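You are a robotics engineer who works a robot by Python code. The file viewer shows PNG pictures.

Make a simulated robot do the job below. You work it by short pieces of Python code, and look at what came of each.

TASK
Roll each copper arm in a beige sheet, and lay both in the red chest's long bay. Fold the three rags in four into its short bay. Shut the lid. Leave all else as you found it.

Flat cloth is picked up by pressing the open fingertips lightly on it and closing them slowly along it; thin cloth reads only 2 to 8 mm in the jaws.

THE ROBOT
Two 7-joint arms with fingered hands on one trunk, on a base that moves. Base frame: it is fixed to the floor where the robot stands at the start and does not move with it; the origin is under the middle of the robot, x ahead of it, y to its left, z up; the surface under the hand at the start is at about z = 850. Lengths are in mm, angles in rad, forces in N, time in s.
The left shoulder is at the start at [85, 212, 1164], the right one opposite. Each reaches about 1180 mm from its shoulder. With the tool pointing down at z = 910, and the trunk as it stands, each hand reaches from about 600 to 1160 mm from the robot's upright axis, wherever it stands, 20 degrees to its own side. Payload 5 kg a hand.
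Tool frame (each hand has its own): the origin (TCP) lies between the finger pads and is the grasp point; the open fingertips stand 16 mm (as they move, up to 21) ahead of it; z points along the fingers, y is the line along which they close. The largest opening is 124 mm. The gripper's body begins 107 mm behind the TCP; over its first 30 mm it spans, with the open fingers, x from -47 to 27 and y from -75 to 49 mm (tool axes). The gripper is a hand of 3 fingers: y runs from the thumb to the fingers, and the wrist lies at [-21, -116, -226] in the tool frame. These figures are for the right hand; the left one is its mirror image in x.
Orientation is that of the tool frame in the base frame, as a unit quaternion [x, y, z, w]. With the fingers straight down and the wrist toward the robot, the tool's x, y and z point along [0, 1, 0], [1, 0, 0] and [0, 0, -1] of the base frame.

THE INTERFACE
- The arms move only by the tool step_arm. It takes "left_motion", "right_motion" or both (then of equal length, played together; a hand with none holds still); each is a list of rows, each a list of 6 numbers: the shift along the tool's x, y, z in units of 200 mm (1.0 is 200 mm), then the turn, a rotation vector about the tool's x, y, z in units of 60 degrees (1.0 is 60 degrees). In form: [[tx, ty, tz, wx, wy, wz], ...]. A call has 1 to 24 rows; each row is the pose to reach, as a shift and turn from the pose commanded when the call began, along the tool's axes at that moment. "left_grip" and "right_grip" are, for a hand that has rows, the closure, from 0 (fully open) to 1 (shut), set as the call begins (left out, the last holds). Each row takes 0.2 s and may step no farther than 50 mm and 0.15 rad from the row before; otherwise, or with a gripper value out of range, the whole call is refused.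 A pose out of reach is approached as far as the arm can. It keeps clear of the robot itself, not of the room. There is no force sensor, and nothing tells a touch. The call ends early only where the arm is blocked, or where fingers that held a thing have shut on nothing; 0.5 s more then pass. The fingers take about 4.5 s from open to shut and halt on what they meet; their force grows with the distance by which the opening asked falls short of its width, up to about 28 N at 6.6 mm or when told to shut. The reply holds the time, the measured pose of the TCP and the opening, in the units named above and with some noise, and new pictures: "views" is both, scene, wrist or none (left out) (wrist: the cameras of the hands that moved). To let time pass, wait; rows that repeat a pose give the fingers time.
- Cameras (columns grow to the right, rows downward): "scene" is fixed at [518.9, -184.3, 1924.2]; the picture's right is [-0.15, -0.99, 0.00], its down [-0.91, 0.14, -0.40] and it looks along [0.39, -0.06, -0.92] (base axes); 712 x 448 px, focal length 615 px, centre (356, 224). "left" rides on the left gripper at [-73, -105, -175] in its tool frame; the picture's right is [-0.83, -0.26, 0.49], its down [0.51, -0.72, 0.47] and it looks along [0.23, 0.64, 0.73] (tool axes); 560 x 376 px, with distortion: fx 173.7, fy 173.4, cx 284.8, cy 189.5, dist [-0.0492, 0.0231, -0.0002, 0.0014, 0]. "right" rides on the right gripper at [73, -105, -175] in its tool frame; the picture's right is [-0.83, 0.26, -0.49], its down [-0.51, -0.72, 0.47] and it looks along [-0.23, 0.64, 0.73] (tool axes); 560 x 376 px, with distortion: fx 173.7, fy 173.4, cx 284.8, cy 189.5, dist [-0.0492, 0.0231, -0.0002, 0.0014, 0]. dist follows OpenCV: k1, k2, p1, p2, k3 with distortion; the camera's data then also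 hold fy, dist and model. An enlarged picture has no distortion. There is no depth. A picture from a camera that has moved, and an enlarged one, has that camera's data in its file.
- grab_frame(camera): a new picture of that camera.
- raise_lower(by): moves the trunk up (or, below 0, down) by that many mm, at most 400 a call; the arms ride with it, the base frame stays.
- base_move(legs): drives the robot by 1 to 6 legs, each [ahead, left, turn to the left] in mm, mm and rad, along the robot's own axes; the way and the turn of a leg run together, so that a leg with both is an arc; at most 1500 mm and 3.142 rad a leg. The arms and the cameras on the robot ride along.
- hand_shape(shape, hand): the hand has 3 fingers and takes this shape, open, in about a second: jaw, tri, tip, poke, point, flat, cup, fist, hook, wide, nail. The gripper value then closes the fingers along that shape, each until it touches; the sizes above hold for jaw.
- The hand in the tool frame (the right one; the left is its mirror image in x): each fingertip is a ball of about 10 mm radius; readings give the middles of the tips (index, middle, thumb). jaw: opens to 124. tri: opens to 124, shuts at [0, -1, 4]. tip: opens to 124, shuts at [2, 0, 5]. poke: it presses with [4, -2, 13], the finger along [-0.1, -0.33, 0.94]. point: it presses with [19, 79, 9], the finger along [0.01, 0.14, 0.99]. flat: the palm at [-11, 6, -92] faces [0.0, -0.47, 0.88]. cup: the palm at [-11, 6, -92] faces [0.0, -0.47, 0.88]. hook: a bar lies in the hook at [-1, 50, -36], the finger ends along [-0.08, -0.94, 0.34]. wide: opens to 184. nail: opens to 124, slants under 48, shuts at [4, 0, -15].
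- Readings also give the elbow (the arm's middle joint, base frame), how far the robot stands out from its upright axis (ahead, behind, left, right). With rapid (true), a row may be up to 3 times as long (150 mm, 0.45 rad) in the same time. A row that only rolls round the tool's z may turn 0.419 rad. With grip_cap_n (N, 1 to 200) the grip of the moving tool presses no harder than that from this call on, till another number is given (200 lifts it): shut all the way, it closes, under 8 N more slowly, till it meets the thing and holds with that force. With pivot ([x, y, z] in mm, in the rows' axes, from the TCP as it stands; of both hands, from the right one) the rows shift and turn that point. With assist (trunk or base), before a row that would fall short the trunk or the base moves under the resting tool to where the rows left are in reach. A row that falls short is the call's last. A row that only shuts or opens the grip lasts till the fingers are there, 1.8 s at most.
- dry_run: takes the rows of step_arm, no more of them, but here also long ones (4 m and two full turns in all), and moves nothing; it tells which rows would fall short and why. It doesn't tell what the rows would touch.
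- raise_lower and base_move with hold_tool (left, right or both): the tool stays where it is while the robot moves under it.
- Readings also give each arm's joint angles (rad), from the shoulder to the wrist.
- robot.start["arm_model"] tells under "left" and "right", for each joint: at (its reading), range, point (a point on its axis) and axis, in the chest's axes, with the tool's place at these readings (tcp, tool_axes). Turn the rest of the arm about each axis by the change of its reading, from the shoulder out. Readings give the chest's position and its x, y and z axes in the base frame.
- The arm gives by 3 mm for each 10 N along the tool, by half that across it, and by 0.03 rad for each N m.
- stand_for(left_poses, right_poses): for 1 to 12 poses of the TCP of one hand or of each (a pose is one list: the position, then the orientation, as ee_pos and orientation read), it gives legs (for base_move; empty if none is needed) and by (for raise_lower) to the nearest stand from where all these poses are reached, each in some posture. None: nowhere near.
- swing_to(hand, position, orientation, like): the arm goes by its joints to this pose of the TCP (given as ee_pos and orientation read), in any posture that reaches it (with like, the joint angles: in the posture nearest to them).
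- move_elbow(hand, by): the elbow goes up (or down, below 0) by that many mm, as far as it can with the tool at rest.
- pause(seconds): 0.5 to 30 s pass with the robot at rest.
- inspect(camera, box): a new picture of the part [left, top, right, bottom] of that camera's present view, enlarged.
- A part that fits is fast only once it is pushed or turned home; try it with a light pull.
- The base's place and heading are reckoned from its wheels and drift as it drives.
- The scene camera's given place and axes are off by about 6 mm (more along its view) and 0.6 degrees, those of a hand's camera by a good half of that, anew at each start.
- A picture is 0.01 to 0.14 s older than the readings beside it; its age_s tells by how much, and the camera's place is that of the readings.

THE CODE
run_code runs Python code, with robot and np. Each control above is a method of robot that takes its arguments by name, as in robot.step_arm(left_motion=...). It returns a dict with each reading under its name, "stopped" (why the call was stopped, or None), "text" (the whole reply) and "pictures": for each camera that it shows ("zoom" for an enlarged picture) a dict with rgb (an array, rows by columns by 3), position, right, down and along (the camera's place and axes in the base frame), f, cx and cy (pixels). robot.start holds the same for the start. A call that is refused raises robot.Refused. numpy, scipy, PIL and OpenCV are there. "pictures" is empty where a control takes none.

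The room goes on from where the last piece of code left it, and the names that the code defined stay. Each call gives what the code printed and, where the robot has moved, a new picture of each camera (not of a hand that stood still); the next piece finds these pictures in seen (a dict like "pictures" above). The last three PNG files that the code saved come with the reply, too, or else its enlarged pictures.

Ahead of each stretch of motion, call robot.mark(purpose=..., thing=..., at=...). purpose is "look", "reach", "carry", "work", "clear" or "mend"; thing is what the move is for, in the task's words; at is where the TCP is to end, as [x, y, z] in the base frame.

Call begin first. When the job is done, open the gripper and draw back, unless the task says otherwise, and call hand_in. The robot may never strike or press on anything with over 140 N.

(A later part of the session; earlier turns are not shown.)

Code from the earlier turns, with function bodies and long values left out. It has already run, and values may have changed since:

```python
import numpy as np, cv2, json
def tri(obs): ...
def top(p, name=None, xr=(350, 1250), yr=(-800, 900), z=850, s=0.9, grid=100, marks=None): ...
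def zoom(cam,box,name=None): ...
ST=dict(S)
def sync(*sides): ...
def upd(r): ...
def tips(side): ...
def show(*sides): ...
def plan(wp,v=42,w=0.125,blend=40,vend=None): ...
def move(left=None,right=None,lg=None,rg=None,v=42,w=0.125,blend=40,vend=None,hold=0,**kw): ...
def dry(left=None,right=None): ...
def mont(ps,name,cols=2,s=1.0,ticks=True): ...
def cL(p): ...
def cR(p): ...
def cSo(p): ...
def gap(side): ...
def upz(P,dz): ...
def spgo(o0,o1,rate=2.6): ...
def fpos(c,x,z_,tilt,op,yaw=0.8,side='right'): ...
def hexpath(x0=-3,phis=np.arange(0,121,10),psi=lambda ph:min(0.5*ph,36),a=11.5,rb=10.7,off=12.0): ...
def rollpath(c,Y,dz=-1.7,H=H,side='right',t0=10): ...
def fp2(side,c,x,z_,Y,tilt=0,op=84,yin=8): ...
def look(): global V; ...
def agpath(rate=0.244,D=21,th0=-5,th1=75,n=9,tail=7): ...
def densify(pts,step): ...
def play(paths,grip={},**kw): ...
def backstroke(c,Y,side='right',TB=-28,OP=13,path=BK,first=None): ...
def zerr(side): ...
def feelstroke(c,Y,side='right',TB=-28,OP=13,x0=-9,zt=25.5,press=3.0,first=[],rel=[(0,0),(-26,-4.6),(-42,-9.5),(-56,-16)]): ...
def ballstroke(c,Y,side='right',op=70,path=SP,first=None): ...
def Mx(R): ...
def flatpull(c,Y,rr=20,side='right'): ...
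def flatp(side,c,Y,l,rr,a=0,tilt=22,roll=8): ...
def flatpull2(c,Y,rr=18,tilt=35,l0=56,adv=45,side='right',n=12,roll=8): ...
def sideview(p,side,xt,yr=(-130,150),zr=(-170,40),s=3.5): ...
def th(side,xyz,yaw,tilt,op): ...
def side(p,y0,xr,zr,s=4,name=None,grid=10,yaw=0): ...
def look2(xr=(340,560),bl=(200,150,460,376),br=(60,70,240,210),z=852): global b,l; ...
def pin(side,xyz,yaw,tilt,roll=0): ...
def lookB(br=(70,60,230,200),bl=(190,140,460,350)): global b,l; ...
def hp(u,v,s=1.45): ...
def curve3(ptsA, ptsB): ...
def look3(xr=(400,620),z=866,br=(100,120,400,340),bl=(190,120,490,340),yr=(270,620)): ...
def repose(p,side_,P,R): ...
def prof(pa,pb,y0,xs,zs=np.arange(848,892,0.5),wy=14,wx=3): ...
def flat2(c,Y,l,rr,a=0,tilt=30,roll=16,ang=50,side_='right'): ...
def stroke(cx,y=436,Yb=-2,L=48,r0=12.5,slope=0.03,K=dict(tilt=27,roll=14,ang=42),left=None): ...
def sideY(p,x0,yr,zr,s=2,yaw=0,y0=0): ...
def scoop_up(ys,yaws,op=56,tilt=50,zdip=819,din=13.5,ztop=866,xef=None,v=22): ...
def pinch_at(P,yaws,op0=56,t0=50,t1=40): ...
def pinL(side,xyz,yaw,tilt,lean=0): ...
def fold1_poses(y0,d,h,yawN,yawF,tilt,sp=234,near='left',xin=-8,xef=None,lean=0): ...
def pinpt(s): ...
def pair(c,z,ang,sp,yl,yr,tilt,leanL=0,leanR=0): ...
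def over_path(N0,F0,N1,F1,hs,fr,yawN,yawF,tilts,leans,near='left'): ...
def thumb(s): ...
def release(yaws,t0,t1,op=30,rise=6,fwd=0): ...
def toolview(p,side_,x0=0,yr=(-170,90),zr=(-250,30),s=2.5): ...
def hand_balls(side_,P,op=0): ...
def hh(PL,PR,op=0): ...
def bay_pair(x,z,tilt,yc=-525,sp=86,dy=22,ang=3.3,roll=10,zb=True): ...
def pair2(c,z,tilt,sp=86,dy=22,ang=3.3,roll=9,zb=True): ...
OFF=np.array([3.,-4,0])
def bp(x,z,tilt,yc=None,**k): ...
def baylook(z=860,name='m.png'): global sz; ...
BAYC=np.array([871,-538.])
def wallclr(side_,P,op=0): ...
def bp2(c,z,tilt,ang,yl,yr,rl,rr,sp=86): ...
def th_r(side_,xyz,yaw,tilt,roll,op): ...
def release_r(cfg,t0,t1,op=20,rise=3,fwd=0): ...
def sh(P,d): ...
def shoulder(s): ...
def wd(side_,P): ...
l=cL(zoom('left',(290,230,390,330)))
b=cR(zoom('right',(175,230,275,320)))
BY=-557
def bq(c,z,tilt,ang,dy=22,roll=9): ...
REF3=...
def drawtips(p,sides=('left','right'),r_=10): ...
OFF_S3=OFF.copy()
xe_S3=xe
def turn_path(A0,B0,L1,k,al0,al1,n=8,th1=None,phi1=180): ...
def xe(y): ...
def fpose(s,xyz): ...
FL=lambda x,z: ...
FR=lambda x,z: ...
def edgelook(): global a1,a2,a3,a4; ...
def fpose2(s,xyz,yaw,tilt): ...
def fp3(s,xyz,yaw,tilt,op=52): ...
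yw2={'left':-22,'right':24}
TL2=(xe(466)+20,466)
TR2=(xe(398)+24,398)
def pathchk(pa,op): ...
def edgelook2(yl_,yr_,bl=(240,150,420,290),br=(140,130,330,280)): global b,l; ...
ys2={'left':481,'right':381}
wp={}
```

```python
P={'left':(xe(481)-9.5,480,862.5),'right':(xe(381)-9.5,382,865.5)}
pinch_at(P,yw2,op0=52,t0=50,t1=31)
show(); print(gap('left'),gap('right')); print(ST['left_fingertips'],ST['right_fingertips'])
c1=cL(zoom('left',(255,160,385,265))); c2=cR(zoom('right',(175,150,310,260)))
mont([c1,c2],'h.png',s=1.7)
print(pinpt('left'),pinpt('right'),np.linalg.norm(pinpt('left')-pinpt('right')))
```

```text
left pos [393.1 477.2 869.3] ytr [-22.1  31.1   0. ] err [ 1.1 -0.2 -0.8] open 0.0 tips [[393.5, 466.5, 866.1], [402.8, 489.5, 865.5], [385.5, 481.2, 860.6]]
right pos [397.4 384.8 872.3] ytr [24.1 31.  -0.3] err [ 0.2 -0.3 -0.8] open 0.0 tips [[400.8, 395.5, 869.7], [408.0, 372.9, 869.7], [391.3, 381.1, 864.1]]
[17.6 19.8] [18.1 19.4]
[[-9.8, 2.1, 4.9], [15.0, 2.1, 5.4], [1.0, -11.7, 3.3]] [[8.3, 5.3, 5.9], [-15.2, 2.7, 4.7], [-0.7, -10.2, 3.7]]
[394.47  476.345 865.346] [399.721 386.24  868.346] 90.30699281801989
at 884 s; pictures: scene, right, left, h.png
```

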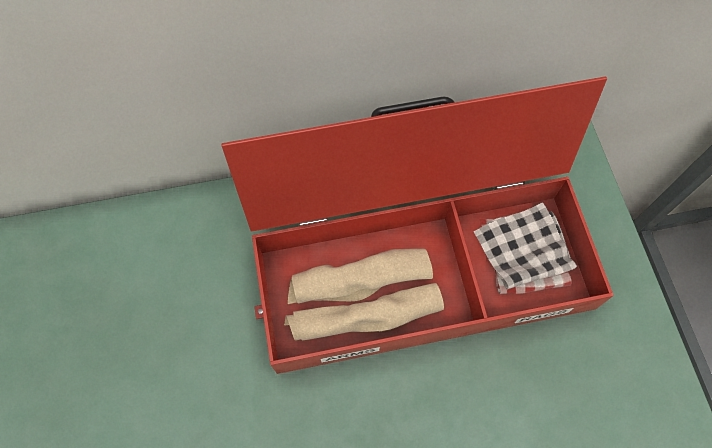

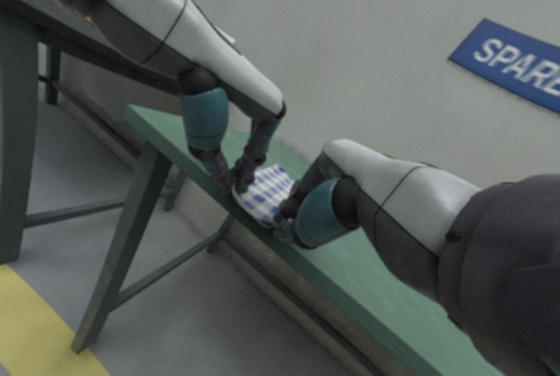

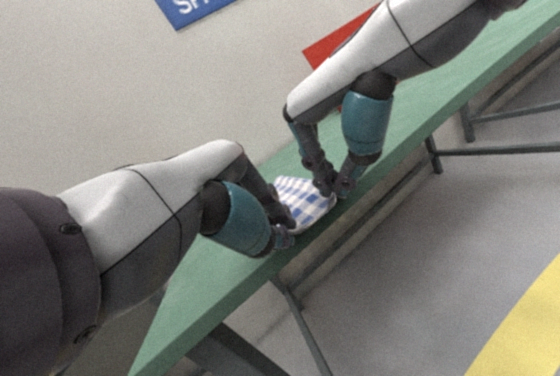

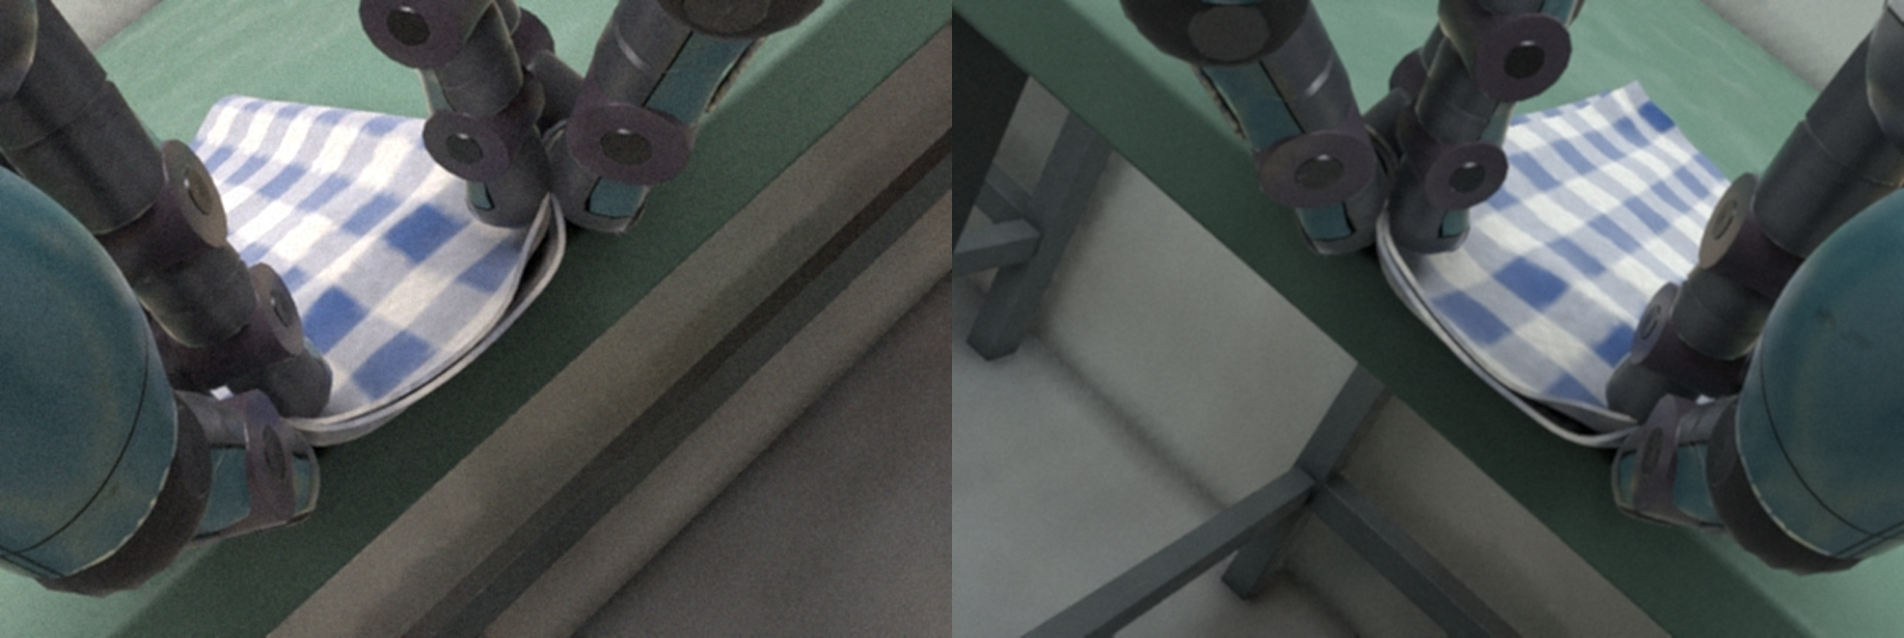

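```python
SP2=88
W=[pair2((455,431),903,26,sp=90,roll=3),pair2((548,428),1005,17,sp=89,roll=7),pair2((610,410),1130,12,sp=SP2),pair2((655,330),1205,12,sp=SP2),pair2((690,200),1225,12,sp=SP2)]
wl=[w[0] for w in W]; wr=[w[1] for w in W]
pa=plan({'left':wl,'right':wr},28,0.10,50)
print([round(hh(p,q,0)) for p,q in zip(pa['left'],pa['right'])]); print([wd('left',p) for p in pa['left']],[wd('right',p) for p in pa['right']])
r=dry(wl,wr)
if 'every row' in r['text']:
    robot.mark(purpose='carry',thing='blue rag',at=[690,200,1225])
    play(pa)
    show(); print(gap('left'),gap('right'))
    lookB(br=(150,130,350,340),bl=(220,130,420,340))
```

```text
[42, 42, 42, 42, 42, 42, 42, 42, 41, 41, 41, 40, 40, 40, 40, 40, 40, 40, 40, 40, 40, 40, 40]
[372, 374, 377, 384, 393, 404, 417, 431, 443, 455, 469, 484, 499, 511, 523, 536, 548, 560, 571, 583, 595, 603, 608] [427, 432, 438, 445, 453, 464, 477, 490, 501, 511, 523, 536, 549, 557, 565, 573, 580, 587, 593, 599, 606, 611, 615]
every row is in reach
left fingertips at the last pose, as now bent (base frame): [[687.0, 235.0, 1226.0], [695.0, 257.0, 1222.0], [677.0, 248.0, 1222.0]]
right fingertips at the last pose, as now bent (base frame): [[693.0, 166.0, 1228.0], [702.0, 144.0, 1226.0], [684.0, 152.0, 1225.0]]
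left pos [ 688.3  245.1 1229. ] ytr [-19.   12.2  -9. ] err [ 1.5  0.  -1.3] open 0.0 tips [[687.8, 234.5, 1225.8], [695.6, 257.5, 1221.7], [678.0, 248.6, 1223.5]]
right pos [ 692.4  154.2 1231. ] ytr [25.1 12.   8.8] err [ 0.4 -0.7 -0.8] open 0.0 tips [[694.5, 165.5, 1228.7], [701.9, 142.8, 1224.6], [683.9, 150.2, 1225.4]]
[17.3 19.8] [18.8 19.4]
at 889 s; pictures: scene, right, left, h.png
```

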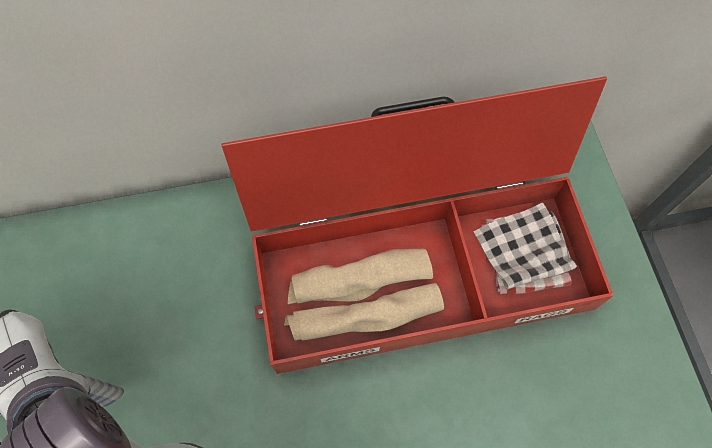

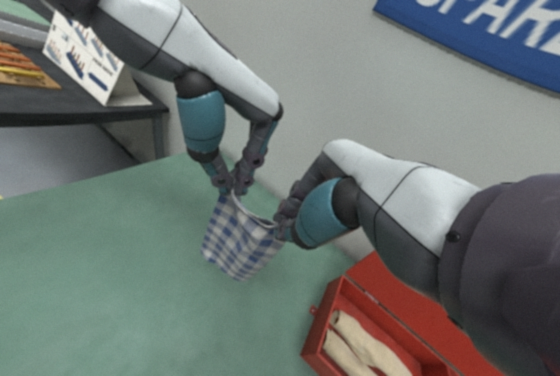

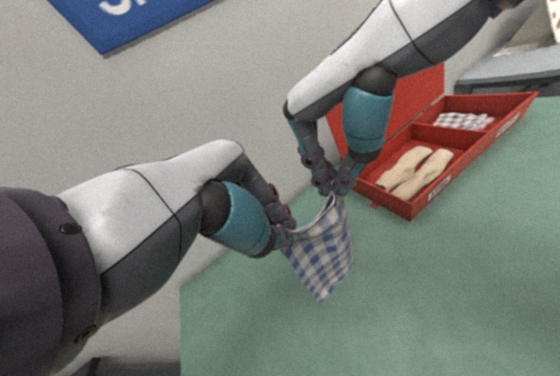

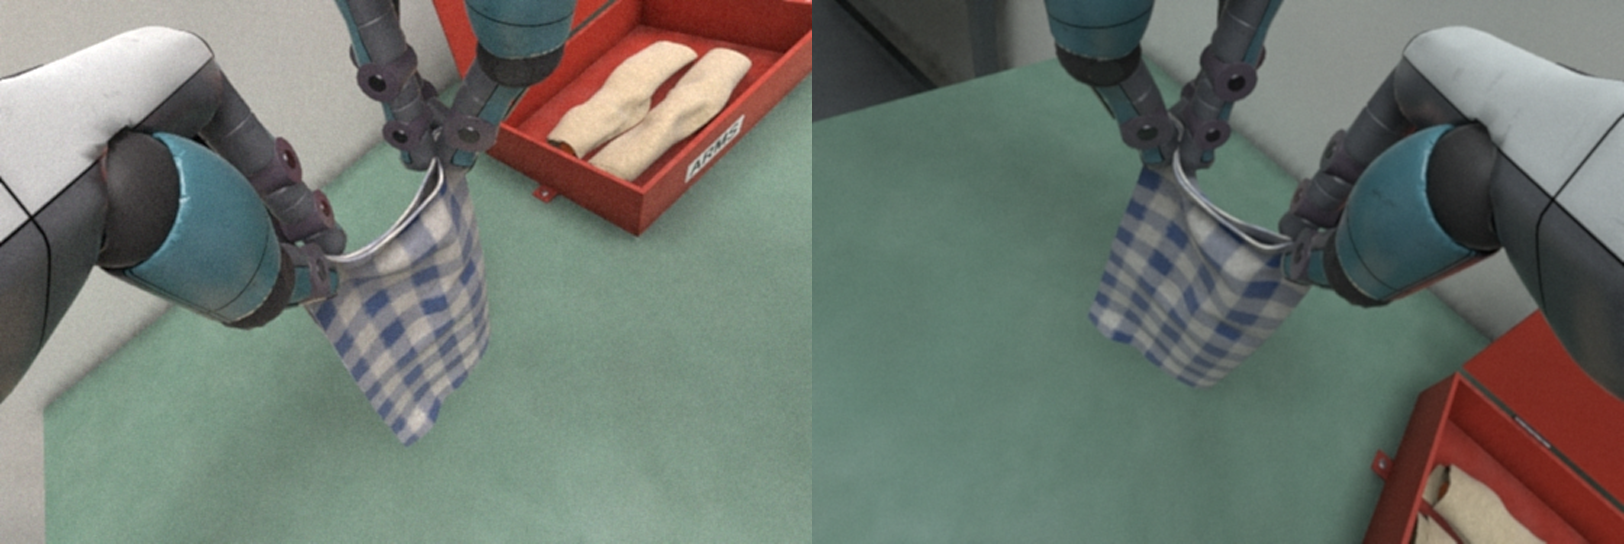

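```python
print(ST['left_elbow'],ST['right_elbow'],ST['stands out'])
robot.mark(purpose='carry',thing='blue rag',at=[720,-385,1225])
r=upd(robot.base_move(legs=[[36,-582,0]]))
print(r['stopped'],r['robot x, y, heading']); sync(); show(); print(gap('left'),gap('right')); print(shoulder('left'),shoulder('right'))
pL=cL(robot.grab_frame(camera='left')['pictures']['left']); pR=cR(robot.grab_frame(camera='right')['pictures']['right'])
mont([pL,pR],'h.png',s=1.5)
```

```text
[363.0, 742.0, 1444.9] [354.8, -115.0, 1073.9] [830.0, 260.0, 550.0, 480.0]
None [-50.1, -285.2, -0.012]
left pos [ 715.2 -323.8 1229.8] ytr [-19.1  12.3  -9.1] err [0. 0. 0.] open 0.0 tips [[714.7, -334.4, 1226.6], [722.5, -311.5, 1222.5], [704.9, -320.3, 1224.3]]
right pos [ 719.2 -413.7 1231.5] ytr [25.1 12.   8.8] err [0. 0. 0.] open 0.0 tips [[721.3, -402.4, 1229.2], [728.7, -425.1, 1225.1], [710.7, -417.7, 1225.9]]
[17.3 19.8] [18.8 19.4]
[   6.786  -73.593 1299.084] [   0.69  -496.951 1299.212]
at 895 s; pictures: scene, right, left, h.png
```

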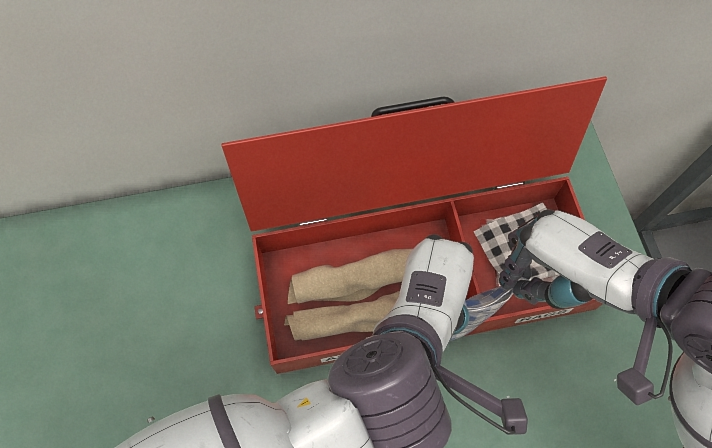

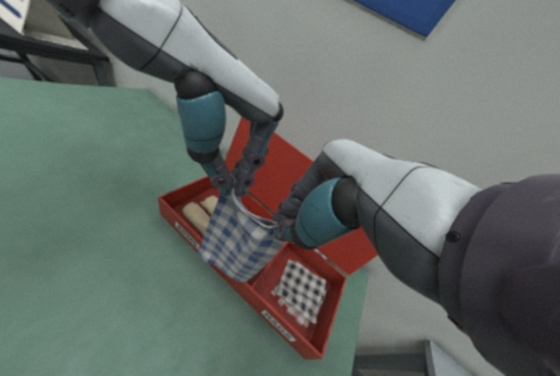

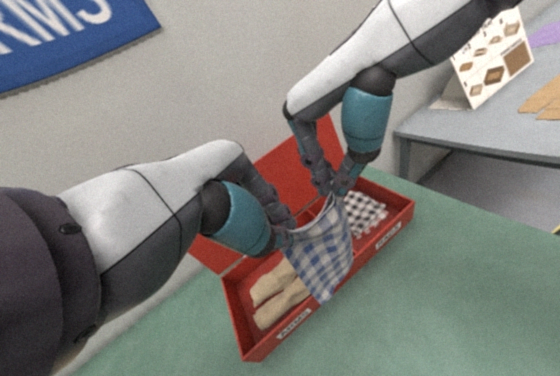

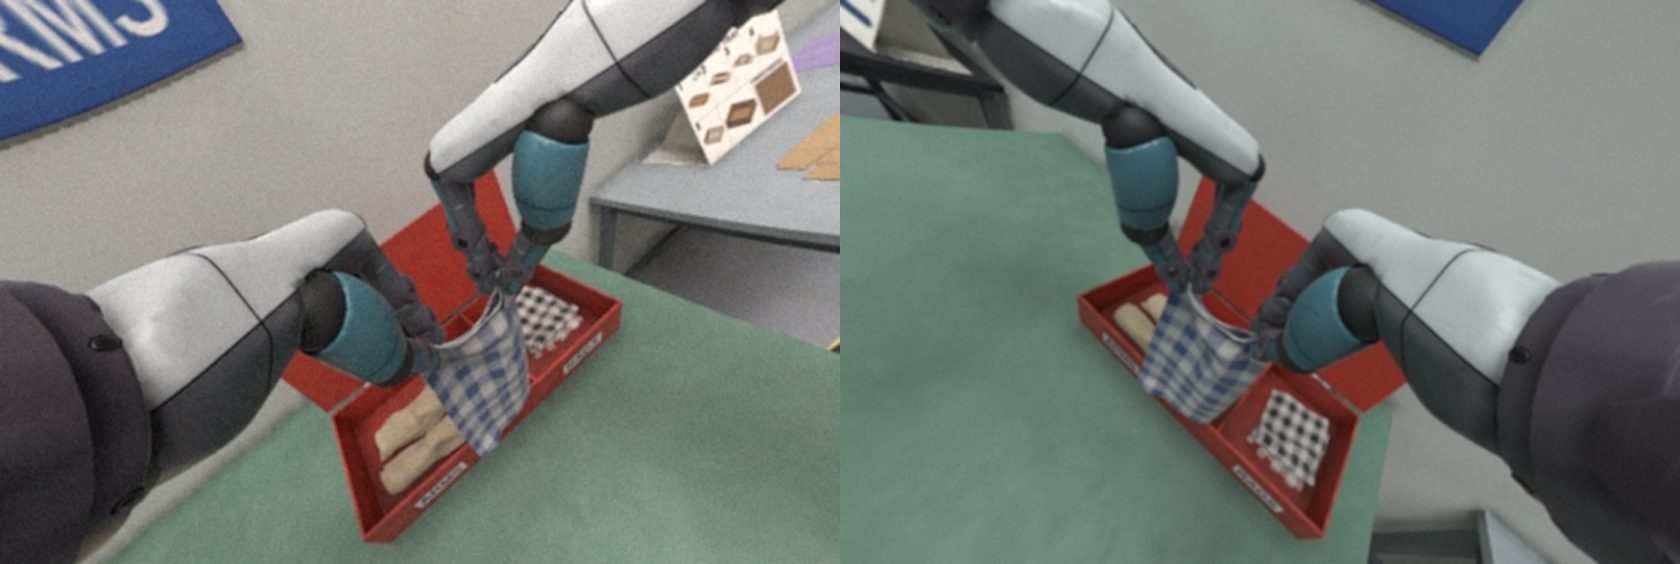

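```python
OFF[:]=OFF_S3
zr=cR(zoom('right',(235,235,365,365))); zl=cL(zoom('left',(335,165,425,260))); zl2=cL(zoom('left',(210,255,330,370))); zr2=cR(zoom('right',(150,170,240,260)))
ims=[top(REF3['bay'],None,xr=(720,1020),yr=(-690,-400),z=932,s=2,grid=20),top(zr,None,xr=(720,1020),yr=(-690,-400),z=928,s=2,grid=20),top(zl,None,xr=(720,1020),yr=(-690,-400),z=928,s=2,grid=20),
     top(REF3['chestL'],None,xr=(700,1000),yr=(-310,-20),z=932,s=2,grid=20),top(zr2,None,xr=(700,1000),yr=(-310,-20),z=928,s=2,grid=20),top(zl2,None,xr=(700,1000),yr=(-310,-20),z=928,s=2,grid=20)]
mont(ims,'m.png',cols=3)
c1=cL(zoom('left',(270,185,370,315))); c2=cR(zoom('right',(185,180,300,295)))
mont([c1,c2],'h.png',s=1.7)
```

```text
at 895 s; pictures: m.png, h.png
```

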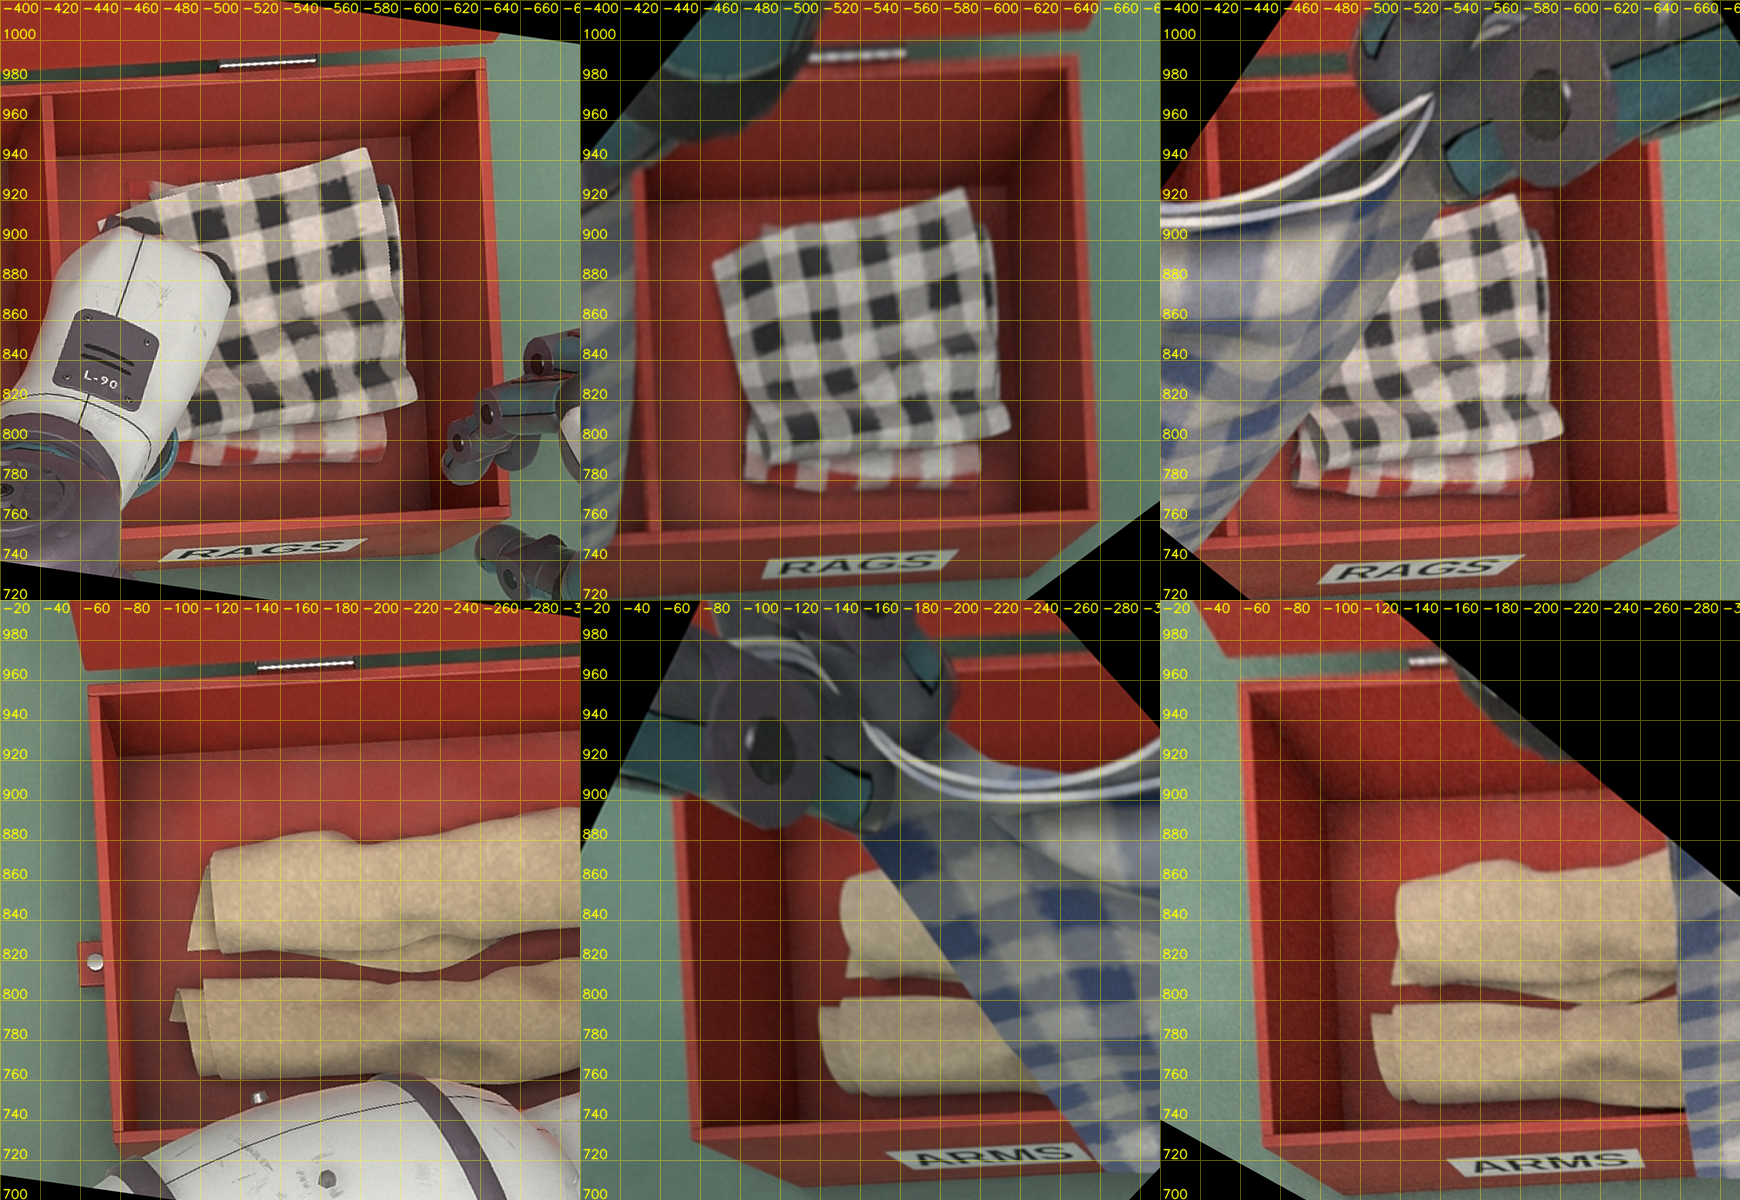

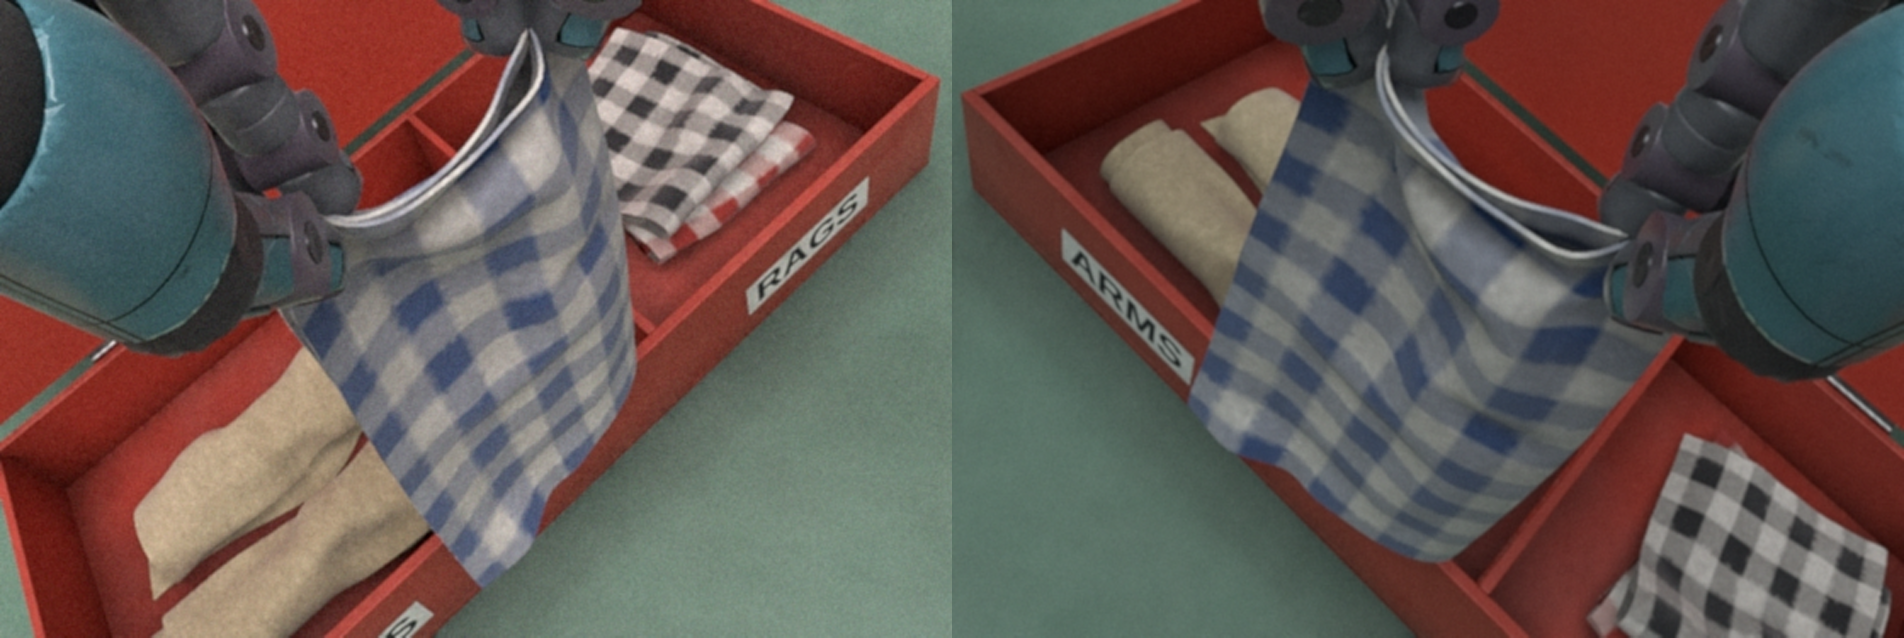

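```python
xe=xe_S3
k=1.7
for n,p,q in [('left corner',(487,587),(238,405)),('fold end',(634,378),(498,560)),('mid notch',(548,497),(335,470)),('bump',(530,548),(272,450))]:
    print(n,tri([(c1,p[0]/k,p[1]/k),(c2,q[0]/k,q[1]/k)]))
print(pinpt('left'),pinpt('right'),BY,BAYC)
sb=REF3['bay']
ims=[]
for z in (872,884,896):
    ims+=[top(sb,None,xr=(770,990),yr=(-660,-440),z=z,s=2.4,grid=20),top(zr,None,xr=(770,990),yr=(-660,-440),z=z-4,s=2.4,grid=20),top(zl,None,xr=(770,990),yr=(-660,-440),z=z-4,s=2.4,grid=20)]
mont(ims,'m.png',cols=3)
```

```text
left corner (array([ 704.617, -293.184,  954.344]), [2.0, 2.0])
fold end (array([ 754.845, -416.815,  904.355]), [6.3, 6.3])
mid notch (array([ 721.35 , -339.238,  938.82 ]), [1.8, 1.8])
bump (array([ 703.497, -318.767,  956.752]), [0.9, 0.9])
[ 715.891 -324.945 1224.465] [ 719.753 -412.525 1226.156] -557 [ 871. -538.]
at 895 s; pictures: m.png
```

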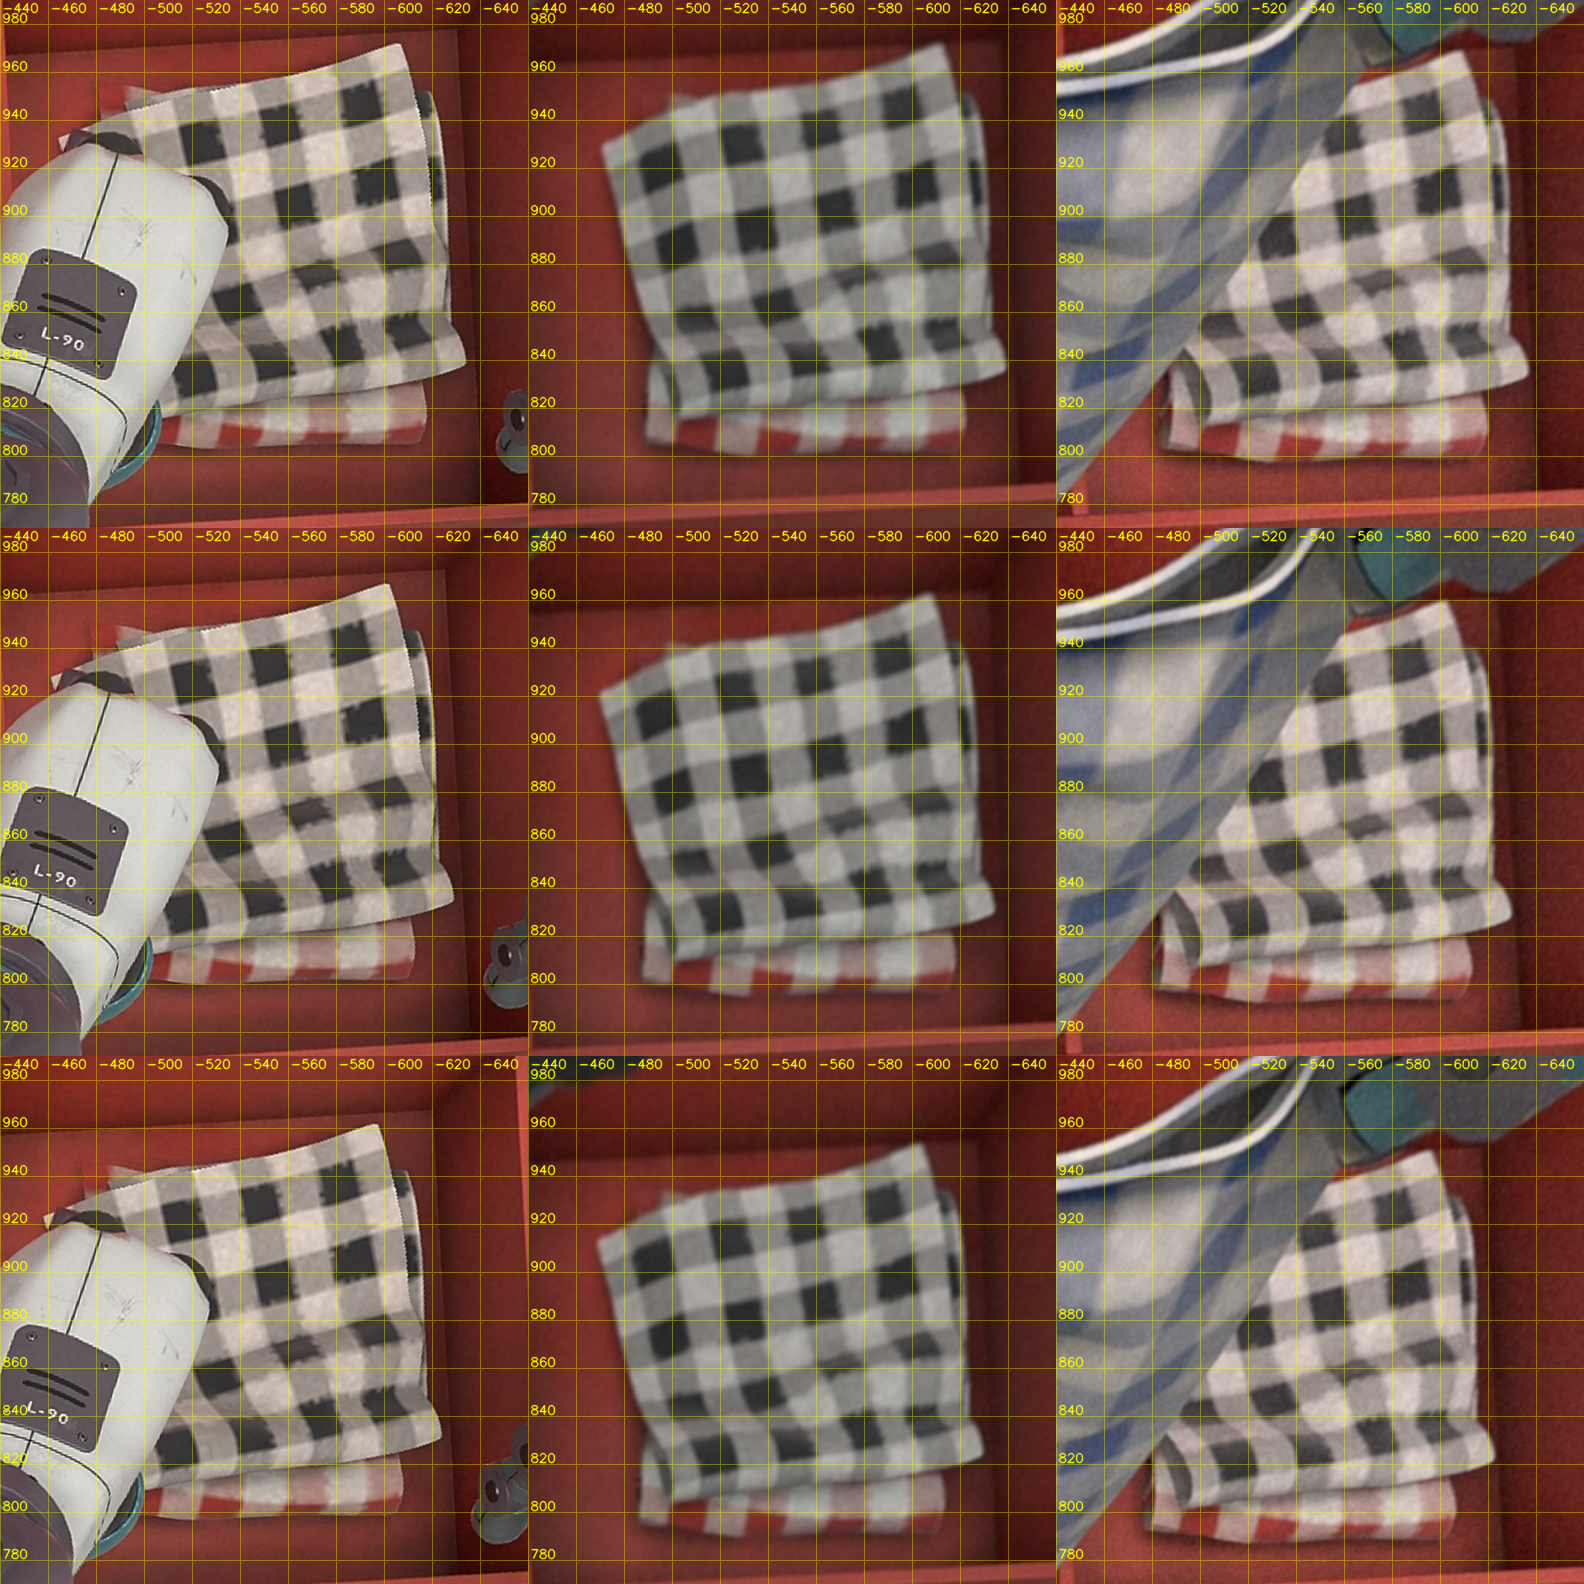

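```python
mont([top(c1,None,xr=(660,780),yr=(-450,-270),z=955,s=4.5,grid=20),top(c2,None,xr=(660,780),yr=(-450,-270),z=955,s=4.5,grid=20)],'m.png')
c3=cL(zoom('left',(300,235,365,305))); c4=cR(zoom('right',(195,235,265,290)))
mont([c3,c4],'h.png',s=1.5)
```

```text
at 895 s; pictures: m.png, h.png
```

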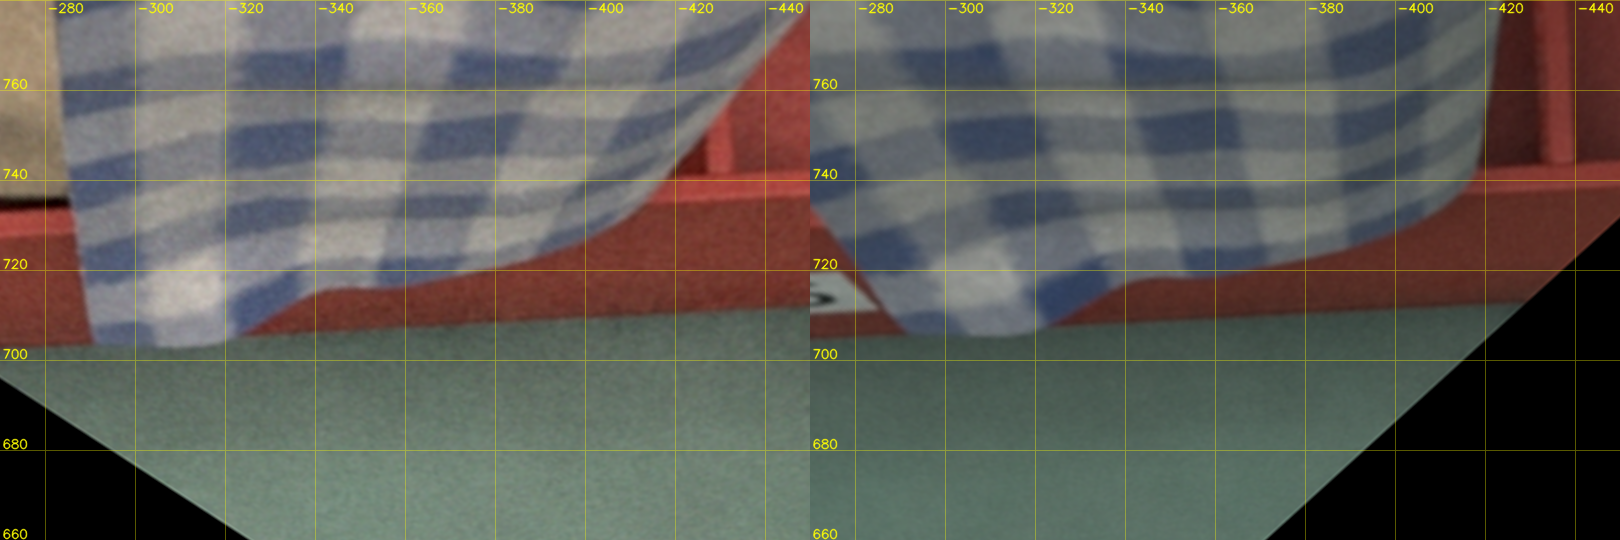

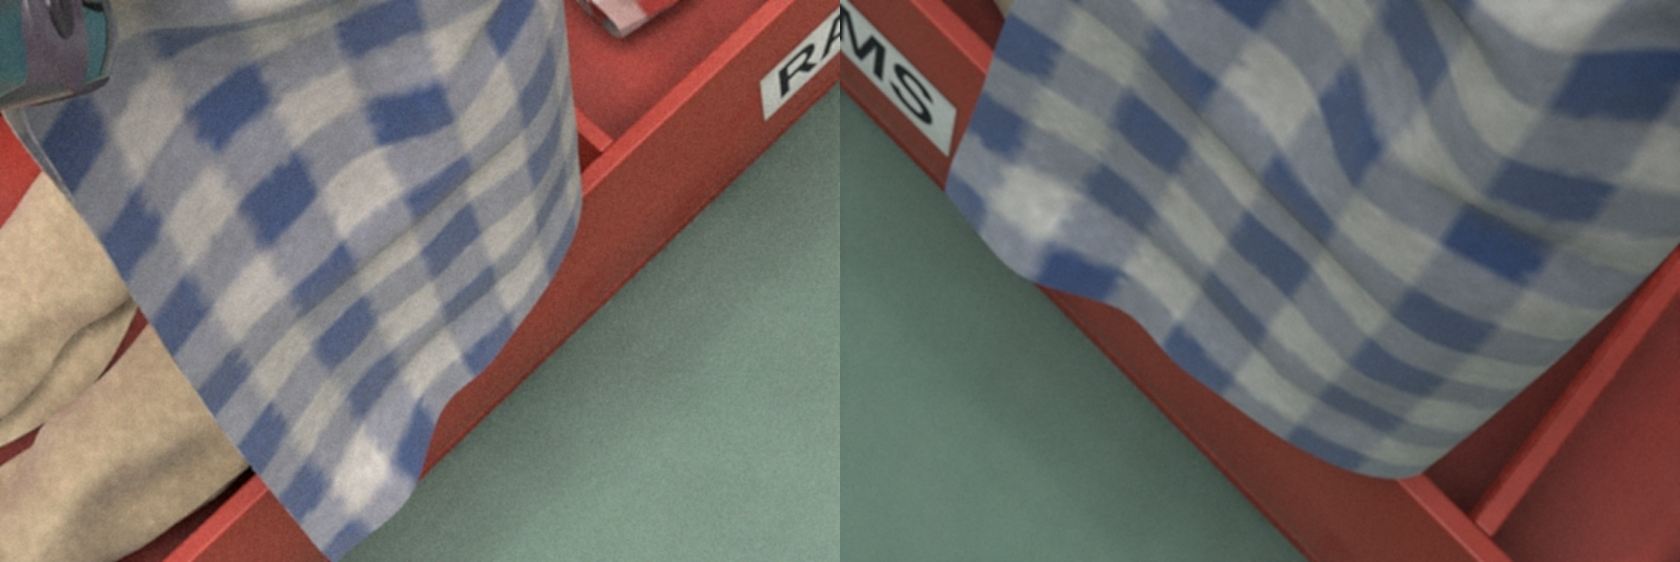

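```python
def bqq(c,z,tilt,ang,dz=0,dy=22,roll=9):
    L_,R_=bp2(c,z,tilt,ang,ang-dy,ang+dy,-roll,roll,sp=SP2); return upz(L_,-dz/2),upz(R_,dz/2)
W=[bqq((820,-490),1225,13,0,2),bqq((915,-548),1205,14,-4,4.5),bqq((938,-551),1160,14,-6,4.5)]
wl=[w[0] for w in W]; wr=[w[1] for w in W]
print([hh(p,q,0) for p,q in zip(wl,wr)],[wd('left',p) for p in wl],[wd('right',p) for p in wr],wallclr('left',wl[-1]),wallclr('right',wr[-1]))
r=dry(wl,wr)
if 'every row' in r['text']:
    robot.mark(purpose='carry',thing='blue rag',at=[938,-551,1160])
    move(wl,wr,v=24,w=0.08,blend=50,vend=0.2)
    show(); print(gap('left'),gap('right'))
    lookB(br=(150,150,340,340),bl=(240,150,420,340))
    mont([top(l,None,xr=(860,1000),yr=(-650,-450),z=891,s=4,grid=20),top(b,None,xr=(860,1000),yr=(-650,-450),z=891,s=4,grid=20)],'m.png')
```

```text
[40.9, 41.7, 41.7] [744, 852, 874] [718, 804, 816] {'front': 273, 'back': 216, 'right': 249, 'div': 225, 'lid': 47, 'zmin': 1147} {'front': 268, 'back': 222, 'right': 222, 'div': 271, 'lid': 65, 'zmin': 1151}
every row is in reach
left fingertips at the last pose, as now bent (base frame): [[940.0, -517.0, 1160.0], [951.0, -495.0, 1156.0], [933.0, -501.0, 1156.0]]
right fingertips at the last pose, as now bent (base frame): [[937.0, -585.0, 1166.0], [941.0, -609.0, 1164.0], [924.0, -598.0, 1163.0]]
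left pos [ 943.  -506.3 1162.1] ytr [-27.9  14.2  -8.9] err [ 1.1 -0.4 -1. ] open 0.0 tips [[941.4, -515.6, 1159.2], [952.3, -495.3, 1155.0], [933.5, -501.3, 1156.2]]
right pos [ 933.2 -596.5 1168.9] ytr [16.1 14.   9.1] err [ 0.7 -0.6 -0.2] open 0.0 tips [[937.1, -585.7, 1166.8], [940.9, -609.2, 1162.6], [924.4, -599.0, 1163.0]]
[16.6 19.8] [18.8 19.4]
at 899 s; pictures: scene, right, left, h.png, m.png
```

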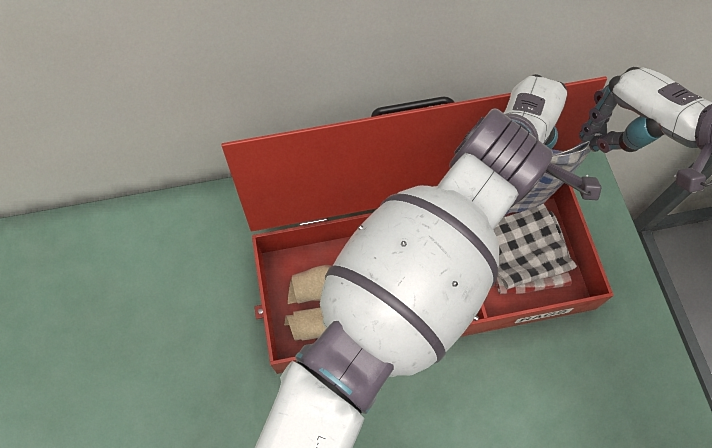

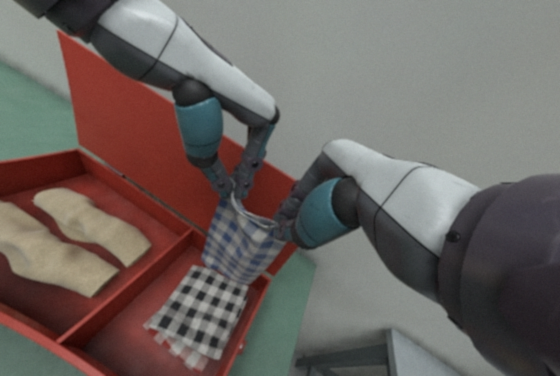

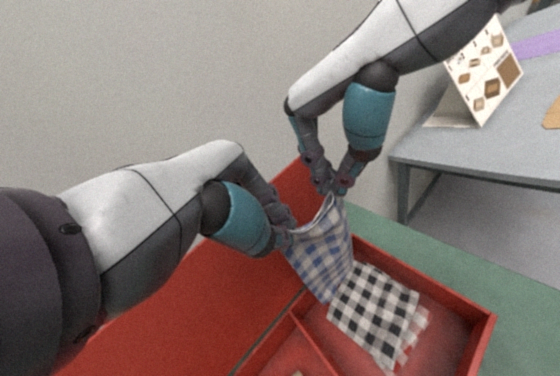

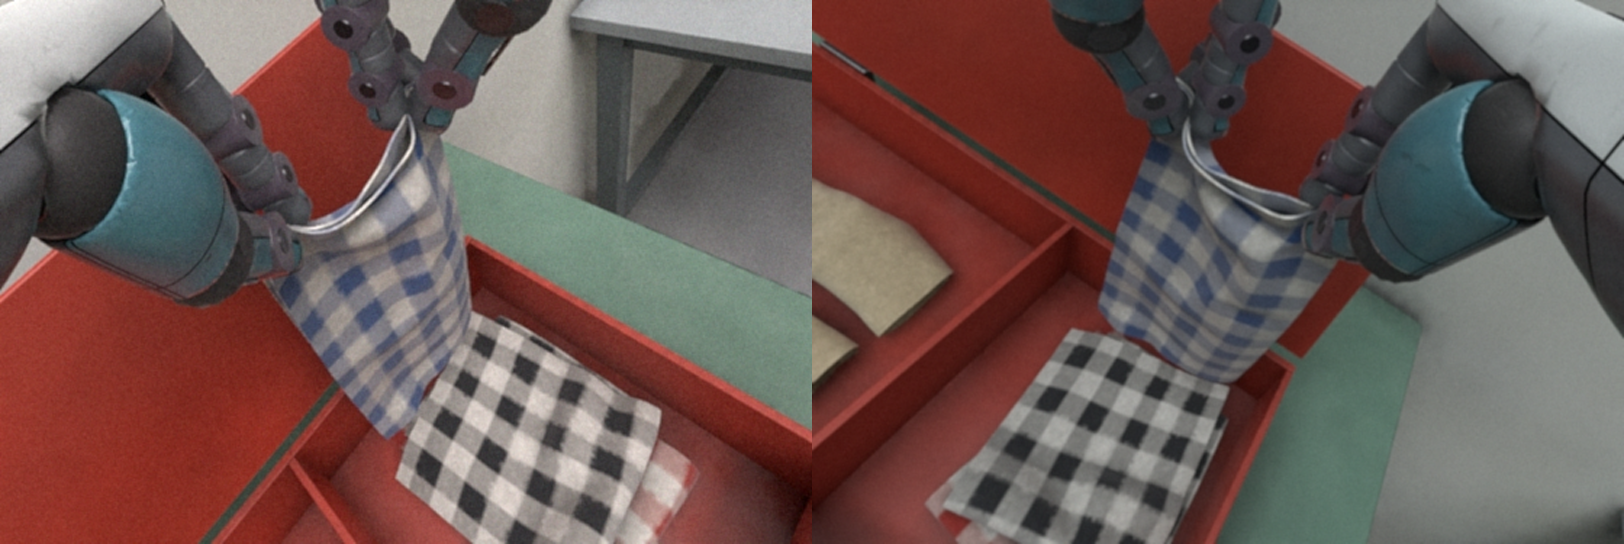

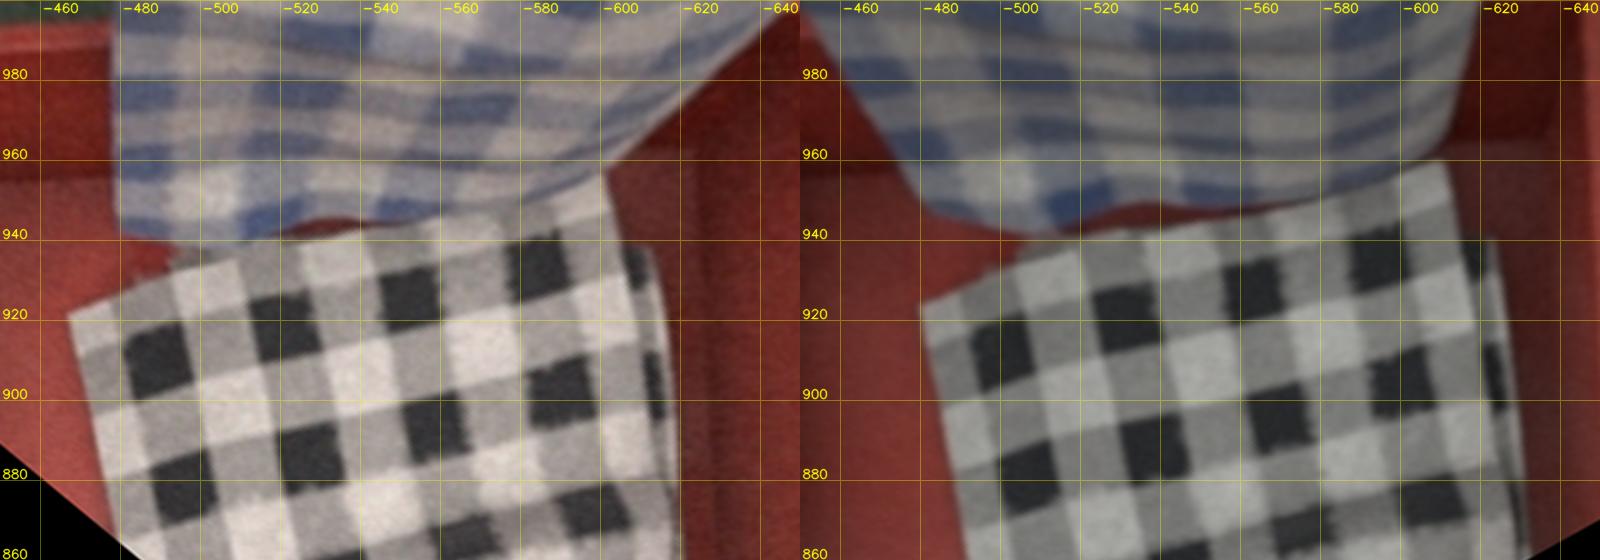

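```python
yb=lambda x: -552+(x-940)*np.tan(np.radians(3.5))
seq=[(932,1133,14,-6,4.5),(917,1108,14,-5,4),(872,1062,13,-2,3),(820,1005,12,1,2),(788,966,10,3,1)]
W=[bqq((x,yb(x)),z,t,a,dz) for x,z,t,a,dz in seq]
wl=[w[0] for w in W]; wr=[w[1] for w in W]
print([hh(p,q,0) for p,q in zip(wl,wr)],[wd('left',p) for p in wl],wallclr('left',wl[-1]),wallclr('right',wr[-1]))
r=dry(wl,wr)
if 'every row' in r['text']:
    robot.mark(purpose='work',thing='blue rag',at=[788,-561,966])
    move(wl,wr,v=15,w=0.06,blend=20)
    show(); print(gap('left'),gap('right'))
    lookB(br=(130,110,350,330),bl=(220,90,440,310))
    sz=cSo(zoom('scene',(440,170,630,330)))
    mont([top(l,None,xr=(780,1000),yr=(-660,-440),z=862,s=2.6,grid=20),top(b,None,xr=(780,1000),yr=(-660,-440),z=862,s=2.6,grid=20),top(sz,None,xr=(780,1000),yr=(-660,-440),z=871,s=2.6,grid=20)],'m.png',cols=3)
```

```text
[41.7, 41.7, 41.0, 40.2, 38.9] [868, 852, 810, 769, 751] {'front': 26, 'back': 165, 'right': 115, 'div': 67, 'lid': 171, 'zmin': 955} {'front': 27, 'back': 165, 'right': 36, 'div': 153, 'lid': 171, 'zmin': 956}
every row is in reach
left fingertips at the last pose, as now bent (base frame): [[785.0, -526.0, 967.0], [792.0, -504.0, 963.0], [775.0, -513.0, 964.0]]
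right fingertips at the last pose, as now bent (base frame): [[792.0, -595.0, 970.0], [800.0, -618.0, 968.0], [782.0, -610.0, 968.0]]
left pos [ 785.5 -516.6  970.4] ytr [-19.1  10.1  -9.2] err [ 0.3 -0.3 -0.5] open 0.0 tips [[784.5, -528.1, 967.6], [792.6, -504.2, 963.0], [775.0, -513.0, 965.3]]
right pos [ 790.3 -607.8  973.4] ytr [24.9 10.3  8.9] err [ 0.4 -1.5  0. ] open 0.0 tips [[792.3, -596.5, 970.9], [800.3, -618.6, 968.0], [781.7, -611.8, 968.1]]
[17.9 19.8] [18.8 19.8]
at 908 s; pictures: scene, right, left, h.png, m.png
```

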